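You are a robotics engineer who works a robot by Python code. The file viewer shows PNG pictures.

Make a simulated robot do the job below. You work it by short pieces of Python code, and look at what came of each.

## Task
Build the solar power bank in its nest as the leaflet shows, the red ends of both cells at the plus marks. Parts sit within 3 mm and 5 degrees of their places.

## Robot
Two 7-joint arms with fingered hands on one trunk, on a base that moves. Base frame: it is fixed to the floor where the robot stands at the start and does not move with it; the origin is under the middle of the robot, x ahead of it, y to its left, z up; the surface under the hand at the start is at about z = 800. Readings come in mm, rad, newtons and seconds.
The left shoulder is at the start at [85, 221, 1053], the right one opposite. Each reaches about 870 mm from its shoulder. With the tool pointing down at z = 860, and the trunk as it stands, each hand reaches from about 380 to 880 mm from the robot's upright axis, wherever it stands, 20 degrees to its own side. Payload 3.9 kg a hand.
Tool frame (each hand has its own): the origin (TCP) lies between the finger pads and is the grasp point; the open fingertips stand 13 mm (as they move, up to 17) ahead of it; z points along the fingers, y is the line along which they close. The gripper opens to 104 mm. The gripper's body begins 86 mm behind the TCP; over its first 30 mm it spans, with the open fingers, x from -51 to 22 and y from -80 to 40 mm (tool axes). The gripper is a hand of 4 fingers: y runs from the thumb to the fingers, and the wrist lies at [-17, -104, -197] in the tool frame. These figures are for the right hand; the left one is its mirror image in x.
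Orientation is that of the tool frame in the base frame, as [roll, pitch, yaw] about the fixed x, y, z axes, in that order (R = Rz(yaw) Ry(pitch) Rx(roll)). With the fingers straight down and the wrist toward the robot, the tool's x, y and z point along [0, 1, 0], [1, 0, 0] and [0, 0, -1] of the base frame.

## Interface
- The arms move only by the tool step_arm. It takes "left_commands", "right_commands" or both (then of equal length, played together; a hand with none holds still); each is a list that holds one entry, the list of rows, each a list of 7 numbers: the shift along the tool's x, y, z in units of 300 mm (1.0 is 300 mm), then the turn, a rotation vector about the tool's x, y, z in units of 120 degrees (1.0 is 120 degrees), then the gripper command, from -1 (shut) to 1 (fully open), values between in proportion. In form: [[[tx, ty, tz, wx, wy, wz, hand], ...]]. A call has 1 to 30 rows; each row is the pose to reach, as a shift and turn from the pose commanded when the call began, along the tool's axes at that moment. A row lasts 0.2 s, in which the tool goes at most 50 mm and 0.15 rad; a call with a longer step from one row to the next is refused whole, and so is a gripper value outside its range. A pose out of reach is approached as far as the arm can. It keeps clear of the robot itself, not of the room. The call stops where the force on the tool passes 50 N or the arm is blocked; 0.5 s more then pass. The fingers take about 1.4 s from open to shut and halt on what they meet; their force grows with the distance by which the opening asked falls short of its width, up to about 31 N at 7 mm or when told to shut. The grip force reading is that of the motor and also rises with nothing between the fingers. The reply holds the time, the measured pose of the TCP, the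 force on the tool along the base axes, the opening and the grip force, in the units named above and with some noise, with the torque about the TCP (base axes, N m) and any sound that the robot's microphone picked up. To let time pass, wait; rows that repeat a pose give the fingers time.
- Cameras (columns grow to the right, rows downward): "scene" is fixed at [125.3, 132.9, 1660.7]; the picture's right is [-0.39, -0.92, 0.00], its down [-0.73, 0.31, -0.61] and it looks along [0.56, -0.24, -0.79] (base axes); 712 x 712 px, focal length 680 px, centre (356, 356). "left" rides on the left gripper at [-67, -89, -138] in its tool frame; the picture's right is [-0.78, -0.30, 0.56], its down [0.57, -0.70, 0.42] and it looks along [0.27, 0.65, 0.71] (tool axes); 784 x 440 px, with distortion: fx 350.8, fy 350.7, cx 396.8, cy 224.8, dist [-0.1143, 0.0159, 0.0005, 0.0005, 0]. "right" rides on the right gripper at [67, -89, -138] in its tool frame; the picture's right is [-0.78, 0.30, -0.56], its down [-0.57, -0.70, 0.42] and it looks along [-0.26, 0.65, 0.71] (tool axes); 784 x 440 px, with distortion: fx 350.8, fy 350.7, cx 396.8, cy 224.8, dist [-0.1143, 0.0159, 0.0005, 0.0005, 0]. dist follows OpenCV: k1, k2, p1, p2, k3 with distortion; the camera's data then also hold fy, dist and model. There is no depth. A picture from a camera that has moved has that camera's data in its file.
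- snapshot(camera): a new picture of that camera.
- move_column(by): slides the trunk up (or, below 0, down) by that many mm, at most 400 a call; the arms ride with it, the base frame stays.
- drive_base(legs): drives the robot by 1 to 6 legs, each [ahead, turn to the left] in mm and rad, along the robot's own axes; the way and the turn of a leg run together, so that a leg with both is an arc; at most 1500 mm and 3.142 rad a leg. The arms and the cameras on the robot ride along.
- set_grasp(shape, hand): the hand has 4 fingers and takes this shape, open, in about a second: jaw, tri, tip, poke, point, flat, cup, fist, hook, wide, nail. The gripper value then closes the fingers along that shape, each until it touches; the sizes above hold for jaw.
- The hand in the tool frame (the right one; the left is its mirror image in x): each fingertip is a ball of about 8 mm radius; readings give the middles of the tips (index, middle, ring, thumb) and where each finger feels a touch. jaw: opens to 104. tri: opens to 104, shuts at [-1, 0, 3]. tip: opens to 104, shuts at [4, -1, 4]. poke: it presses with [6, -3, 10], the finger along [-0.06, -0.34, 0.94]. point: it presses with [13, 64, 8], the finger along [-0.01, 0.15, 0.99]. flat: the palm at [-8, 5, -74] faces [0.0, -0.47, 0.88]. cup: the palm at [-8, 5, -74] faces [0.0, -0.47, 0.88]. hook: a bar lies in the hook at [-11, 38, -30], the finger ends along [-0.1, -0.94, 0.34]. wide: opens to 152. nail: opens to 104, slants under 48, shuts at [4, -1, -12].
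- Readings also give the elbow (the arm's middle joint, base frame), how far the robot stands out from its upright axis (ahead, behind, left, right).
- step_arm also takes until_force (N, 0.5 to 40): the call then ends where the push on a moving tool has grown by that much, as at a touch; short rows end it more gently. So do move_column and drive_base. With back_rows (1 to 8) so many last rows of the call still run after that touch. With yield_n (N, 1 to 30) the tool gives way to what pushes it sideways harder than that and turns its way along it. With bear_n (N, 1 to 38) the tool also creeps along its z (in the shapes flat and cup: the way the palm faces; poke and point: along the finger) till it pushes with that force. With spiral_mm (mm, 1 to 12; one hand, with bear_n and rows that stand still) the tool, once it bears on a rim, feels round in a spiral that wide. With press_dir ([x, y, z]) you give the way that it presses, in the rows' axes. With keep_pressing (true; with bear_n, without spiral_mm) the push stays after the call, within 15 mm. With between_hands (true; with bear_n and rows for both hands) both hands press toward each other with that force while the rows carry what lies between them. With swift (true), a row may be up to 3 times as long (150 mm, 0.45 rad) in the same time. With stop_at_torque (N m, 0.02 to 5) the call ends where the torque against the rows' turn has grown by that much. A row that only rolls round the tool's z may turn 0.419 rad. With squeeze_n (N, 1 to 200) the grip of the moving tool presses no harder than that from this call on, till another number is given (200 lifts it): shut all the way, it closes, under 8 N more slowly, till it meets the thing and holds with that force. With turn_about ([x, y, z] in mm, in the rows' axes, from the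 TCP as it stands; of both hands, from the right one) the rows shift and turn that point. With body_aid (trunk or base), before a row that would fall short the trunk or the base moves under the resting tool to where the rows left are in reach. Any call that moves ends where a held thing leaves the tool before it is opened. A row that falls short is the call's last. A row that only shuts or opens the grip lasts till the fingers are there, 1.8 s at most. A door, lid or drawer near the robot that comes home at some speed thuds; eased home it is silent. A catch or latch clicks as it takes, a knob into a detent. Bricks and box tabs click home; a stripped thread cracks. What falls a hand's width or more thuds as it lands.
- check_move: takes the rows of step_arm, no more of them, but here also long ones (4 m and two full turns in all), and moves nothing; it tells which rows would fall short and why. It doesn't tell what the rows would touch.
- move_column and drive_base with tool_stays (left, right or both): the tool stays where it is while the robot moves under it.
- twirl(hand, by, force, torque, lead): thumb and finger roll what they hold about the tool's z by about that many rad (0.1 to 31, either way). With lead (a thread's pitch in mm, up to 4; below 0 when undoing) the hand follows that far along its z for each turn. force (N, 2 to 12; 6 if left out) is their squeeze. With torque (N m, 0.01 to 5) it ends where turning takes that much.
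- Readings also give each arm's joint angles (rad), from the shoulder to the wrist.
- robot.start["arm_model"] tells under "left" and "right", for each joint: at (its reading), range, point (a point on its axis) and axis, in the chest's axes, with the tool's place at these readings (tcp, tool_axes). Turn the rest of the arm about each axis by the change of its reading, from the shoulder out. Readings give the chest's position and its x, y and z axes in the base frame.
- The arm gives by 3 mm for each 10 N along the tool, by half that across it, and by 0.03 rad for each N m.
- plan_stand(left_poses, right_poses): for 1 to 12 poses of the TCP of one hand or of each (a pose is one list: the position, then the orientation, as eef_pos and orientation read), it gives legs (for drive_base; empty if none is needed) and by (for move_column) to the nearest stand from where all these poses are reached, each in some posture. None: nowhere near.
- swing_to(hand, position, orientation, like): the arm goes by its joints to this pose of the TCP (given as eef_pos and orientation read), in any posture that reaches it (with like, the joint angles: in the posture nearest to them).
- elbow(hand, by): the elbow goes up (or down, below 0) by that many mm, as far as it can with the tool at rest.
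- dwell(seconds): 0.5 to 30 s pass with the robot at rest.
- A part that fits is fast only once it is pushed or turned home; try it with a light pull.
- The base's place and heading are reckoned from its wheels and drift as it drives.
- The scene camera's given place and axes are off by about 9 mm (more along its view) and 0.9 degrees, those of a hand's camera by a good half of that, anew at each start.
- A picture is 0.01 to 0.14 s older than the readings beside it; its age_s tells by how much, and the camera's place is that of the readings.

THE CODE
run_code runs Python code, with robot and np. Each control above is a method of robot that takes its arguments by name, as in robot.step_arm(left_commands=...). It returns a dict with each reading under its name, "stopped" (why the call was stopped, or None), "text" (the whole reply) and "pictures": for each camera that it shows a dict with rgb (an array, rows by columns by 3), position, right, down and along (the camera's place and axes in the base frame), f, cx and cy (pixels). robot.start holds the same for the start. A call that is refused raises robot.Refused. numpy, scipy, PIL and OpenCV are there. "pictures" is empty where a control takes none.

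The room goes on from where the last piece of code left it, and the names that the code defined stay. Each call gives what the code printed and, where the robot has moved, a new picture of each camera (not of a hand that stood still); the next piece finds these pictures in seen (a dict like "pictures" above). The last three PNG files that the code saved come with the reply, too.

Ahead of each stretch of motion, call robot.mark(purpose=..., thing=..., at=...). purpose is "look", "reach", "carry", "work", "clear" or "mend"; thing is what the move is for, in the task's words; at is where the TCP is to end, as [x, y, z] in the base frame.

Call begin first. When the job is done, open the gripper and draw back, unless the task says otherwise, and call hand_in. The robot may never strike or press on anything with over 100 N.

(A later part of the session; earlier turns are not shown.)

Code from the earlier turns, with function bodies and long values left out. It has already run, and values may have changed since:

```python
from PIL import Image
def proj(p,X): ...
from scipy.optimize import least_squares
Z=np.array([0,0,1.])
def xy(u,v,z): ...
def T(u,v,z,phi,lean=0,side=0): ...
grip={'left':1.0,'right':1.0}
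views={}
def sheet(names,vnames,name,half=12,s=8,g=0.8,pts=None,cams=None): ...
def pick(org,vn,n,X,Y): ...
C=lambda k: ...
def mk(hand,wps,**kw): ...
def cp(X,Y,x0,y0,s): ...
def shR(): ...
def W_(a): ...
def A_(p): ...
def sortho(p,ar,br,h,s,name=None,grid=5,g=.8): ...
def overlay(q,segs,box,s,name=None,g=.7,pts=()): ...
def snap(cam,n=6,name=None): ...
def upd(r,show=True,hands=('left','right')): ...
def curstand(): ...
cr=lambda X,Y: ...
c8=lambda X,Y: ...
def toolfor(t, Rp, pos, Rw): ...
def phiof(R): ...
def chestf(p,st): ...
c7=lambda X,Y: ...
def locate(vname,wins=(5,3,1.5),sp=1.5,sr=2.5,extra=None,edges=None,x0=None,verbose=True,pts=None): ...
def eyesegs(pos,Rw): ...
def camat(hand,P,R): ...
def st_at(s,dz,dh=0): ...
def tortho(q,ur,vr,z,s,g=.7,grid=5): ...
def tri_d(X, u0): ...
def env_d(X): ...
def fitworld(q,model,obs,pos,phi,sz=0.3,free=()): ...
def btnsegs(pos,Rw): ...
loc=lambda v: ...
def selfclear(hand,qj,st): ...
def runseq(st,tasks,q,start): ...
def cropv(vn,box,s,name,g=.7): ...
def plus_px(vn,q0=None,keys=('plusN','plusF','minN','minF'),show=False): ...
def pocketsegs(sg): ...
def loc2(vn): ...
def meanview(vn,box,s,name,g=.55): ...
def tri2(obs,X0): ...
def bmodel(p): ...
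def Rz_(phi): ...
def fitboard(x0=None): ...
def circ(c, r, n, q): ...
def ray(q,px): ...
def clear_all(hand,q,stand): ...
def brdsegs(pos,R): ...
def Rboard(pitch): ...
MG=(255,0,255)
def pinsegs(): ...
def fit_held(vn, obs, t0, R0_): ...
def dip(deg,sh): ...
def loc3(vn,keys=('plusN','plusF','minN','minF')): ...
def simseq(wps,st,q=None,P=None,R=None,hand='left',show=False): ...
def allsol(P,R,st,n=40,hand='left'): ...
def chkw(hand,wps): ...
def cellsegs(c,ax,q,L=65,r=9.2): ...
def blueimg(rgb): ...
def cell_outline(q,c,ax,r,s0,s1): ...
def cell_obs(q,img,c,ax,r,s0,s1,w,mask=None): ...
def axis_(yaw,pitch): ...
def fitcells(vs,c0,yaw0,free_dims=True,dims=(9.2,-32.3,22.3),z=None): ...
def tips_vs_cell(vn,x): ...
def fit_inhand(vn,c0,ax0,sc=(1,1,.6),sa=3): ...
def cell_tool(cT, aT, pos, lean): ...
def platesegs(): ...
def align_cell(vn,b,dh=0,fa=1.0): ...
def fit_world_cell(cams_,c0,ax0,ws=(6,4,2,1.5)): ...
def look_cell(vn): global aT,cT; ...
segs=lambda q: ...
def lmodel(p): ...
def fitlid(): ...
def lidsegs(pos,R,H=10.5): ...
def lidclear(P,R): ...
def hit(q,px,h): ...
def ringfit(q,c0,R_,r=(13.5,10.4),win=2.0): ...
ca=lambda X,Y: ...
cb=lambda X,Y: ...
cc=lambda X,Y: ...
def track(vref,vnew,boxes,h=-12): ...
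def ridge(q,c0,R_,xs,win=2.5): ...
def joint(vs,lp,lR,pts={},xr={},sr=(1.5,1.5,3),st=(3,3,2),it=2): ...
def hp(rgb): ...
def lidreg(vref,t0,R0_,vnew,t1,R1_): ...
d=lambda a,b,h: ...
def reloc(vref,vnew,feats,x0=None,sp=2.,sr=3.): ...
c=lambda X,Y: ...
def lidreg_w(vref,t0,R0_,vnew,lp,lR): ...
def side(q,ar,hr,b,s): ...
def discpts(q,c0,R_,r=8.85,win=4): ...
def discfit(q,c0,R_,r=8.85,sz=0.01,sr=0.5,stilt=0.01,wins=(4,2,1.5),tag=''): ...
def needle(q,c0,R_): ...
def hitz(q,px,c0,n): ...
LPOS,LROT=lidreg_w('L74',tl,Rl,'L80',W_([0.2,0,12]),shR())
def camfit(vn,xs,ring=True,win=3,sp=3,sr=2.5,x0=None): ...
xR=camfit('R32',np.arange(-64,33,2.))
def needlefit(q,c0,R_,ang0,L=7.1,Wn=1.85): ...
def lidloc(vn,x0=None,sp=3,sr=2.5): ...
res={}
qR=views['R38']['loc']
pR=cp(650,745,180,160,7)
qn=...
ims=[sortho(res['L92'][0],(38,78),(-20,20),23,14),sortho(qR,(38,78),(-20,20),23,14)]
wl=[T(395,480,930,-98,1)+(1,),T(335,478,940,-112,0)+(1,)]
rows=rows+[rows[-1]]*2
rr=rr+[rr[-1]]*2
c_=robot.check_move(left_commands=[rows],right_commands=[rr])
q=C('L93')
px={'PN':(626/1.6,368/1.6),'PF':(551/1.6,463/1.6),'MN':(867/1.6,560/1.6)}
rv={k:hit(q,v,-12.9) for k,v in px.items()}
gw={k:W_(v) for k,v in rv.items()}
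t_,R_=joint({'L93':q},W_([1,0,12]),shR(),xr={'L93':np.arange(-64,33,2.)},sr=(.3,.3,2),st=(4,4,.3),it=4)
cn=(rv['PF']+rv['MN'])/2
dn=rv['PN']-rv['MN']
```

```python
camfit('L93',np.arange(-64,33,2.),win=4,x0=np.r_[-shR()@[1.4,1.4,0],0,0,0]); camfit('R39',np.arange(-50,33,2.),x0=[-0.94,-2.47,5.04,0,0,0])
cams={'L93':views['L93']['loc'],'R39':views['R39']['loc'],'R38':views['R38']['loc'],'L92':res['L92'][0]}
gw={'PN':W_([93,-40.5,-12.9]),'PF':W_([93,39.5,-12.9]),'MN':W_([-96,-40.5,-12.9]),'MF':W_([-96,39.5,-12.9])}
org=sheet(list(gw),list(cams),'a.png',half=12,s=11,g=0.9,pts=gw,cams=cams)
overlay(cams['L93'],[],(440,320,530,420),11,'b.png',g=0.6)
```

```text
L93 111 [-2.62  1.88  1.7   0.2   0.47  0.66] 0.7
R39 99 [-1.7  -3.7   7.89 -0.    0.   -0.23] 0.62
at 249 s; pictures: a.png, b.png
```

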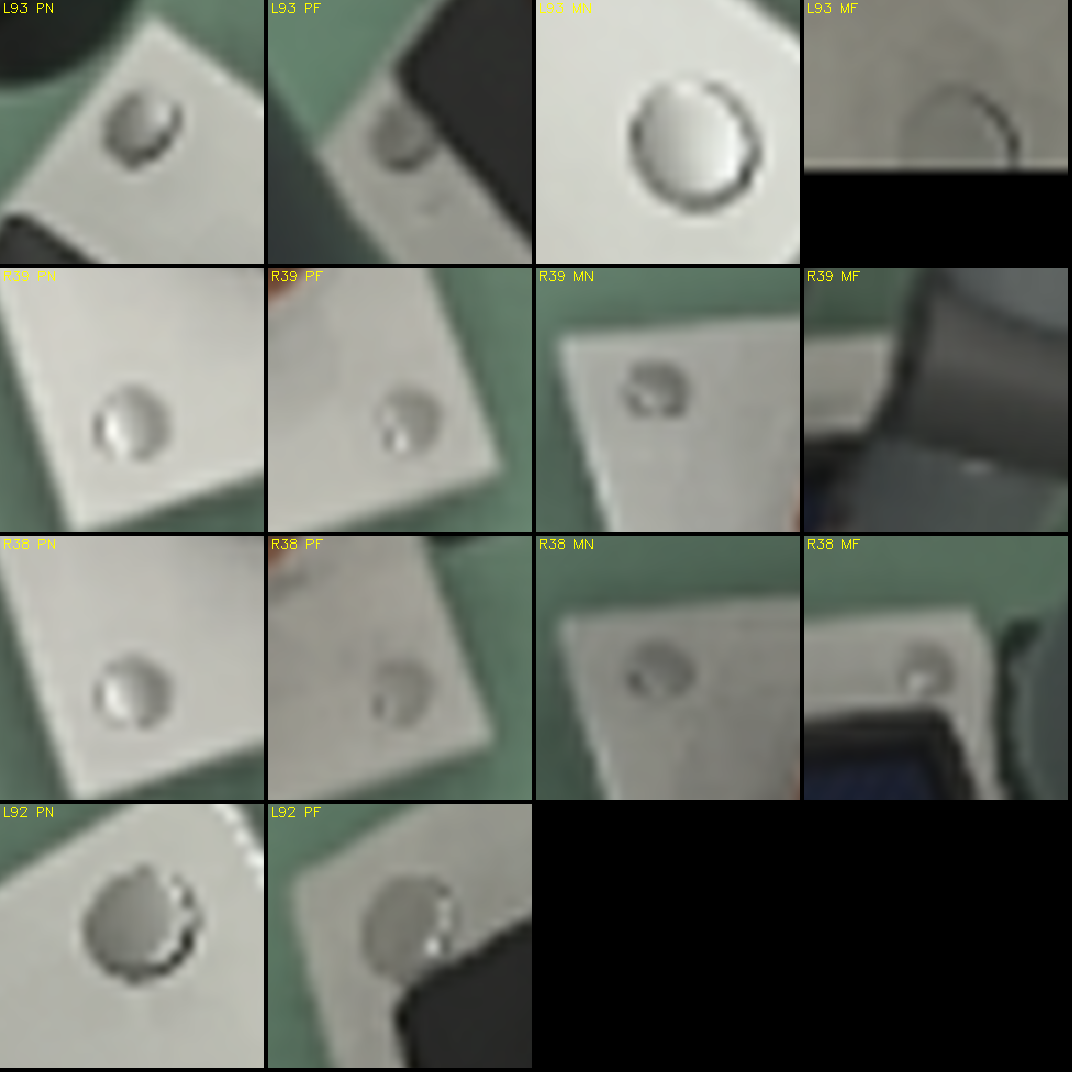

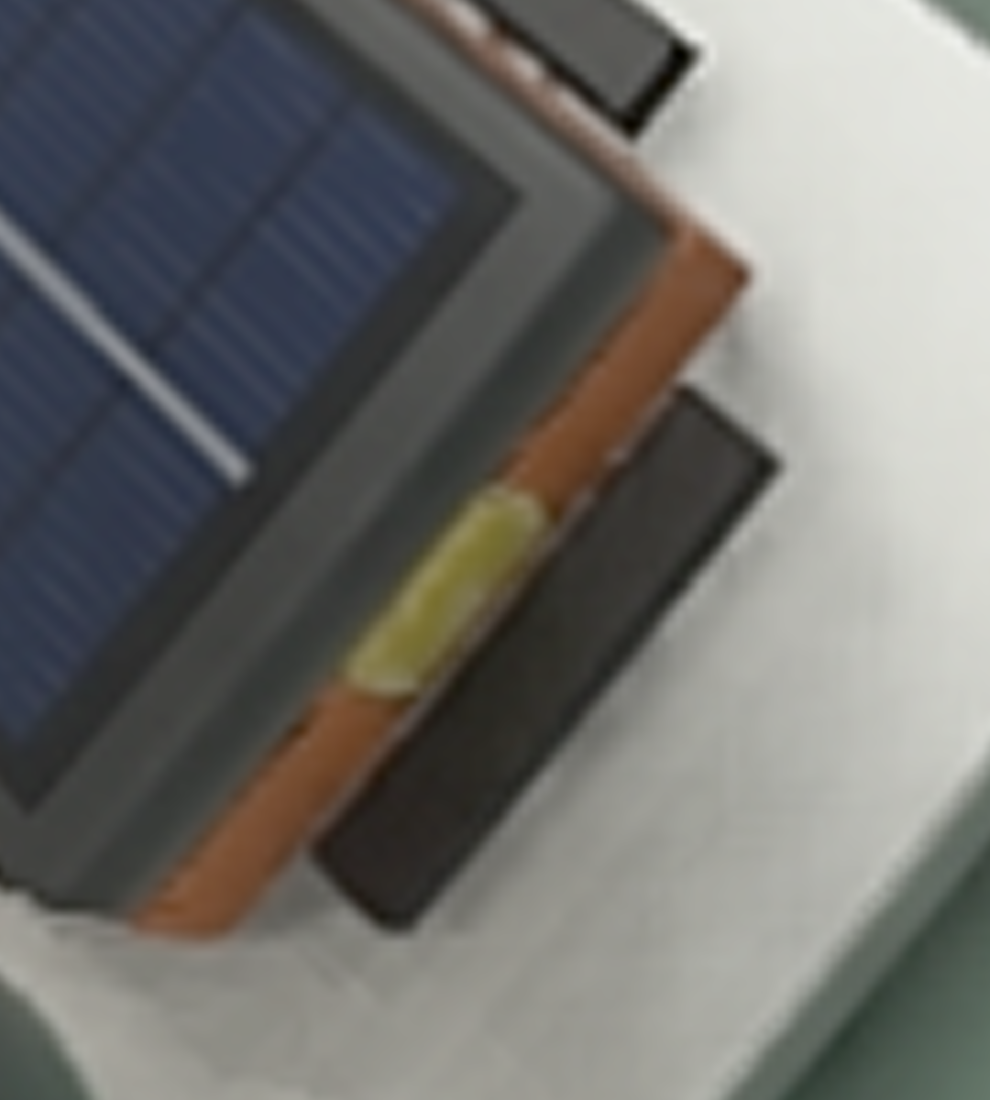

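```python
pk={'PN':{'L93':(140,125),'R39':(132,424),'R38':(133,693),'L92':(139,924)},
    'PF':{'L93':(402,137),'R39':(408,421),'R38':(401,692),'L92':(406,928)},
    'MN':{'L93':(692,143),'R39':(656,390),'R38':(660,671)},
    'MF':{'L93':(958,148),'R38':(927,671)}}
out={}
for n,o_ in pk.items():
    X,rs=tri2([(cams[v],pick(org,v,n,*p)) for v,p in o_.items()],gw[n]); out[n]=A_(X); print(n,out[n],rs.round(1))
cn=np.mean(list(out.values()),0); print('nest centre',cn,'case-nest',(A_(LPOS)-cn)[:2])
# gaps to the blocks at the shell's foot
q=cams['L93']
for nm_,p,h in (('shell foot, minus end',(715,330),-13.5),('block inner top',(680,385),-9.5),('block outer top',(765,457),-9.5),('block inner top far',(312,850),-9.5)):
    print(nm_,hit(q,cp(*p,440,320,11),h))
```

```text
PN [ 95.26 -40.98 -15.16] [-0.1  0.2  0.2 -0.3  0.   0.2  0.3 -0.2]
PF [ 95.45  40.43 -15.58] [ 0.  -0.   0.2 -0.1  0.1  0.   0.1 -0. ]
MN [-97.54 -41.27 -14.26] [ 0.2 -0.2  0.6  0.3 -0.  -0.2]
MF [-97.28  39.39 -14.64] [-0.  0. -0.  0.]
nest centre [ -1.03  -0.61 -14.91] case-nest [1.3 0.5]
shell foot, minus end [-77.05 -24.51 -13.5 ]
block inner top [-78.91 -20.59  -9.5 ]
block outer top [-86.17 -20.74  -9.5 ]
block inner top far [-79.26  18.82  -9.5 ]
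at 249 s; pictures: none, as the robot has not moved
```

Request:
hand_in()

```text
Handed in.
```

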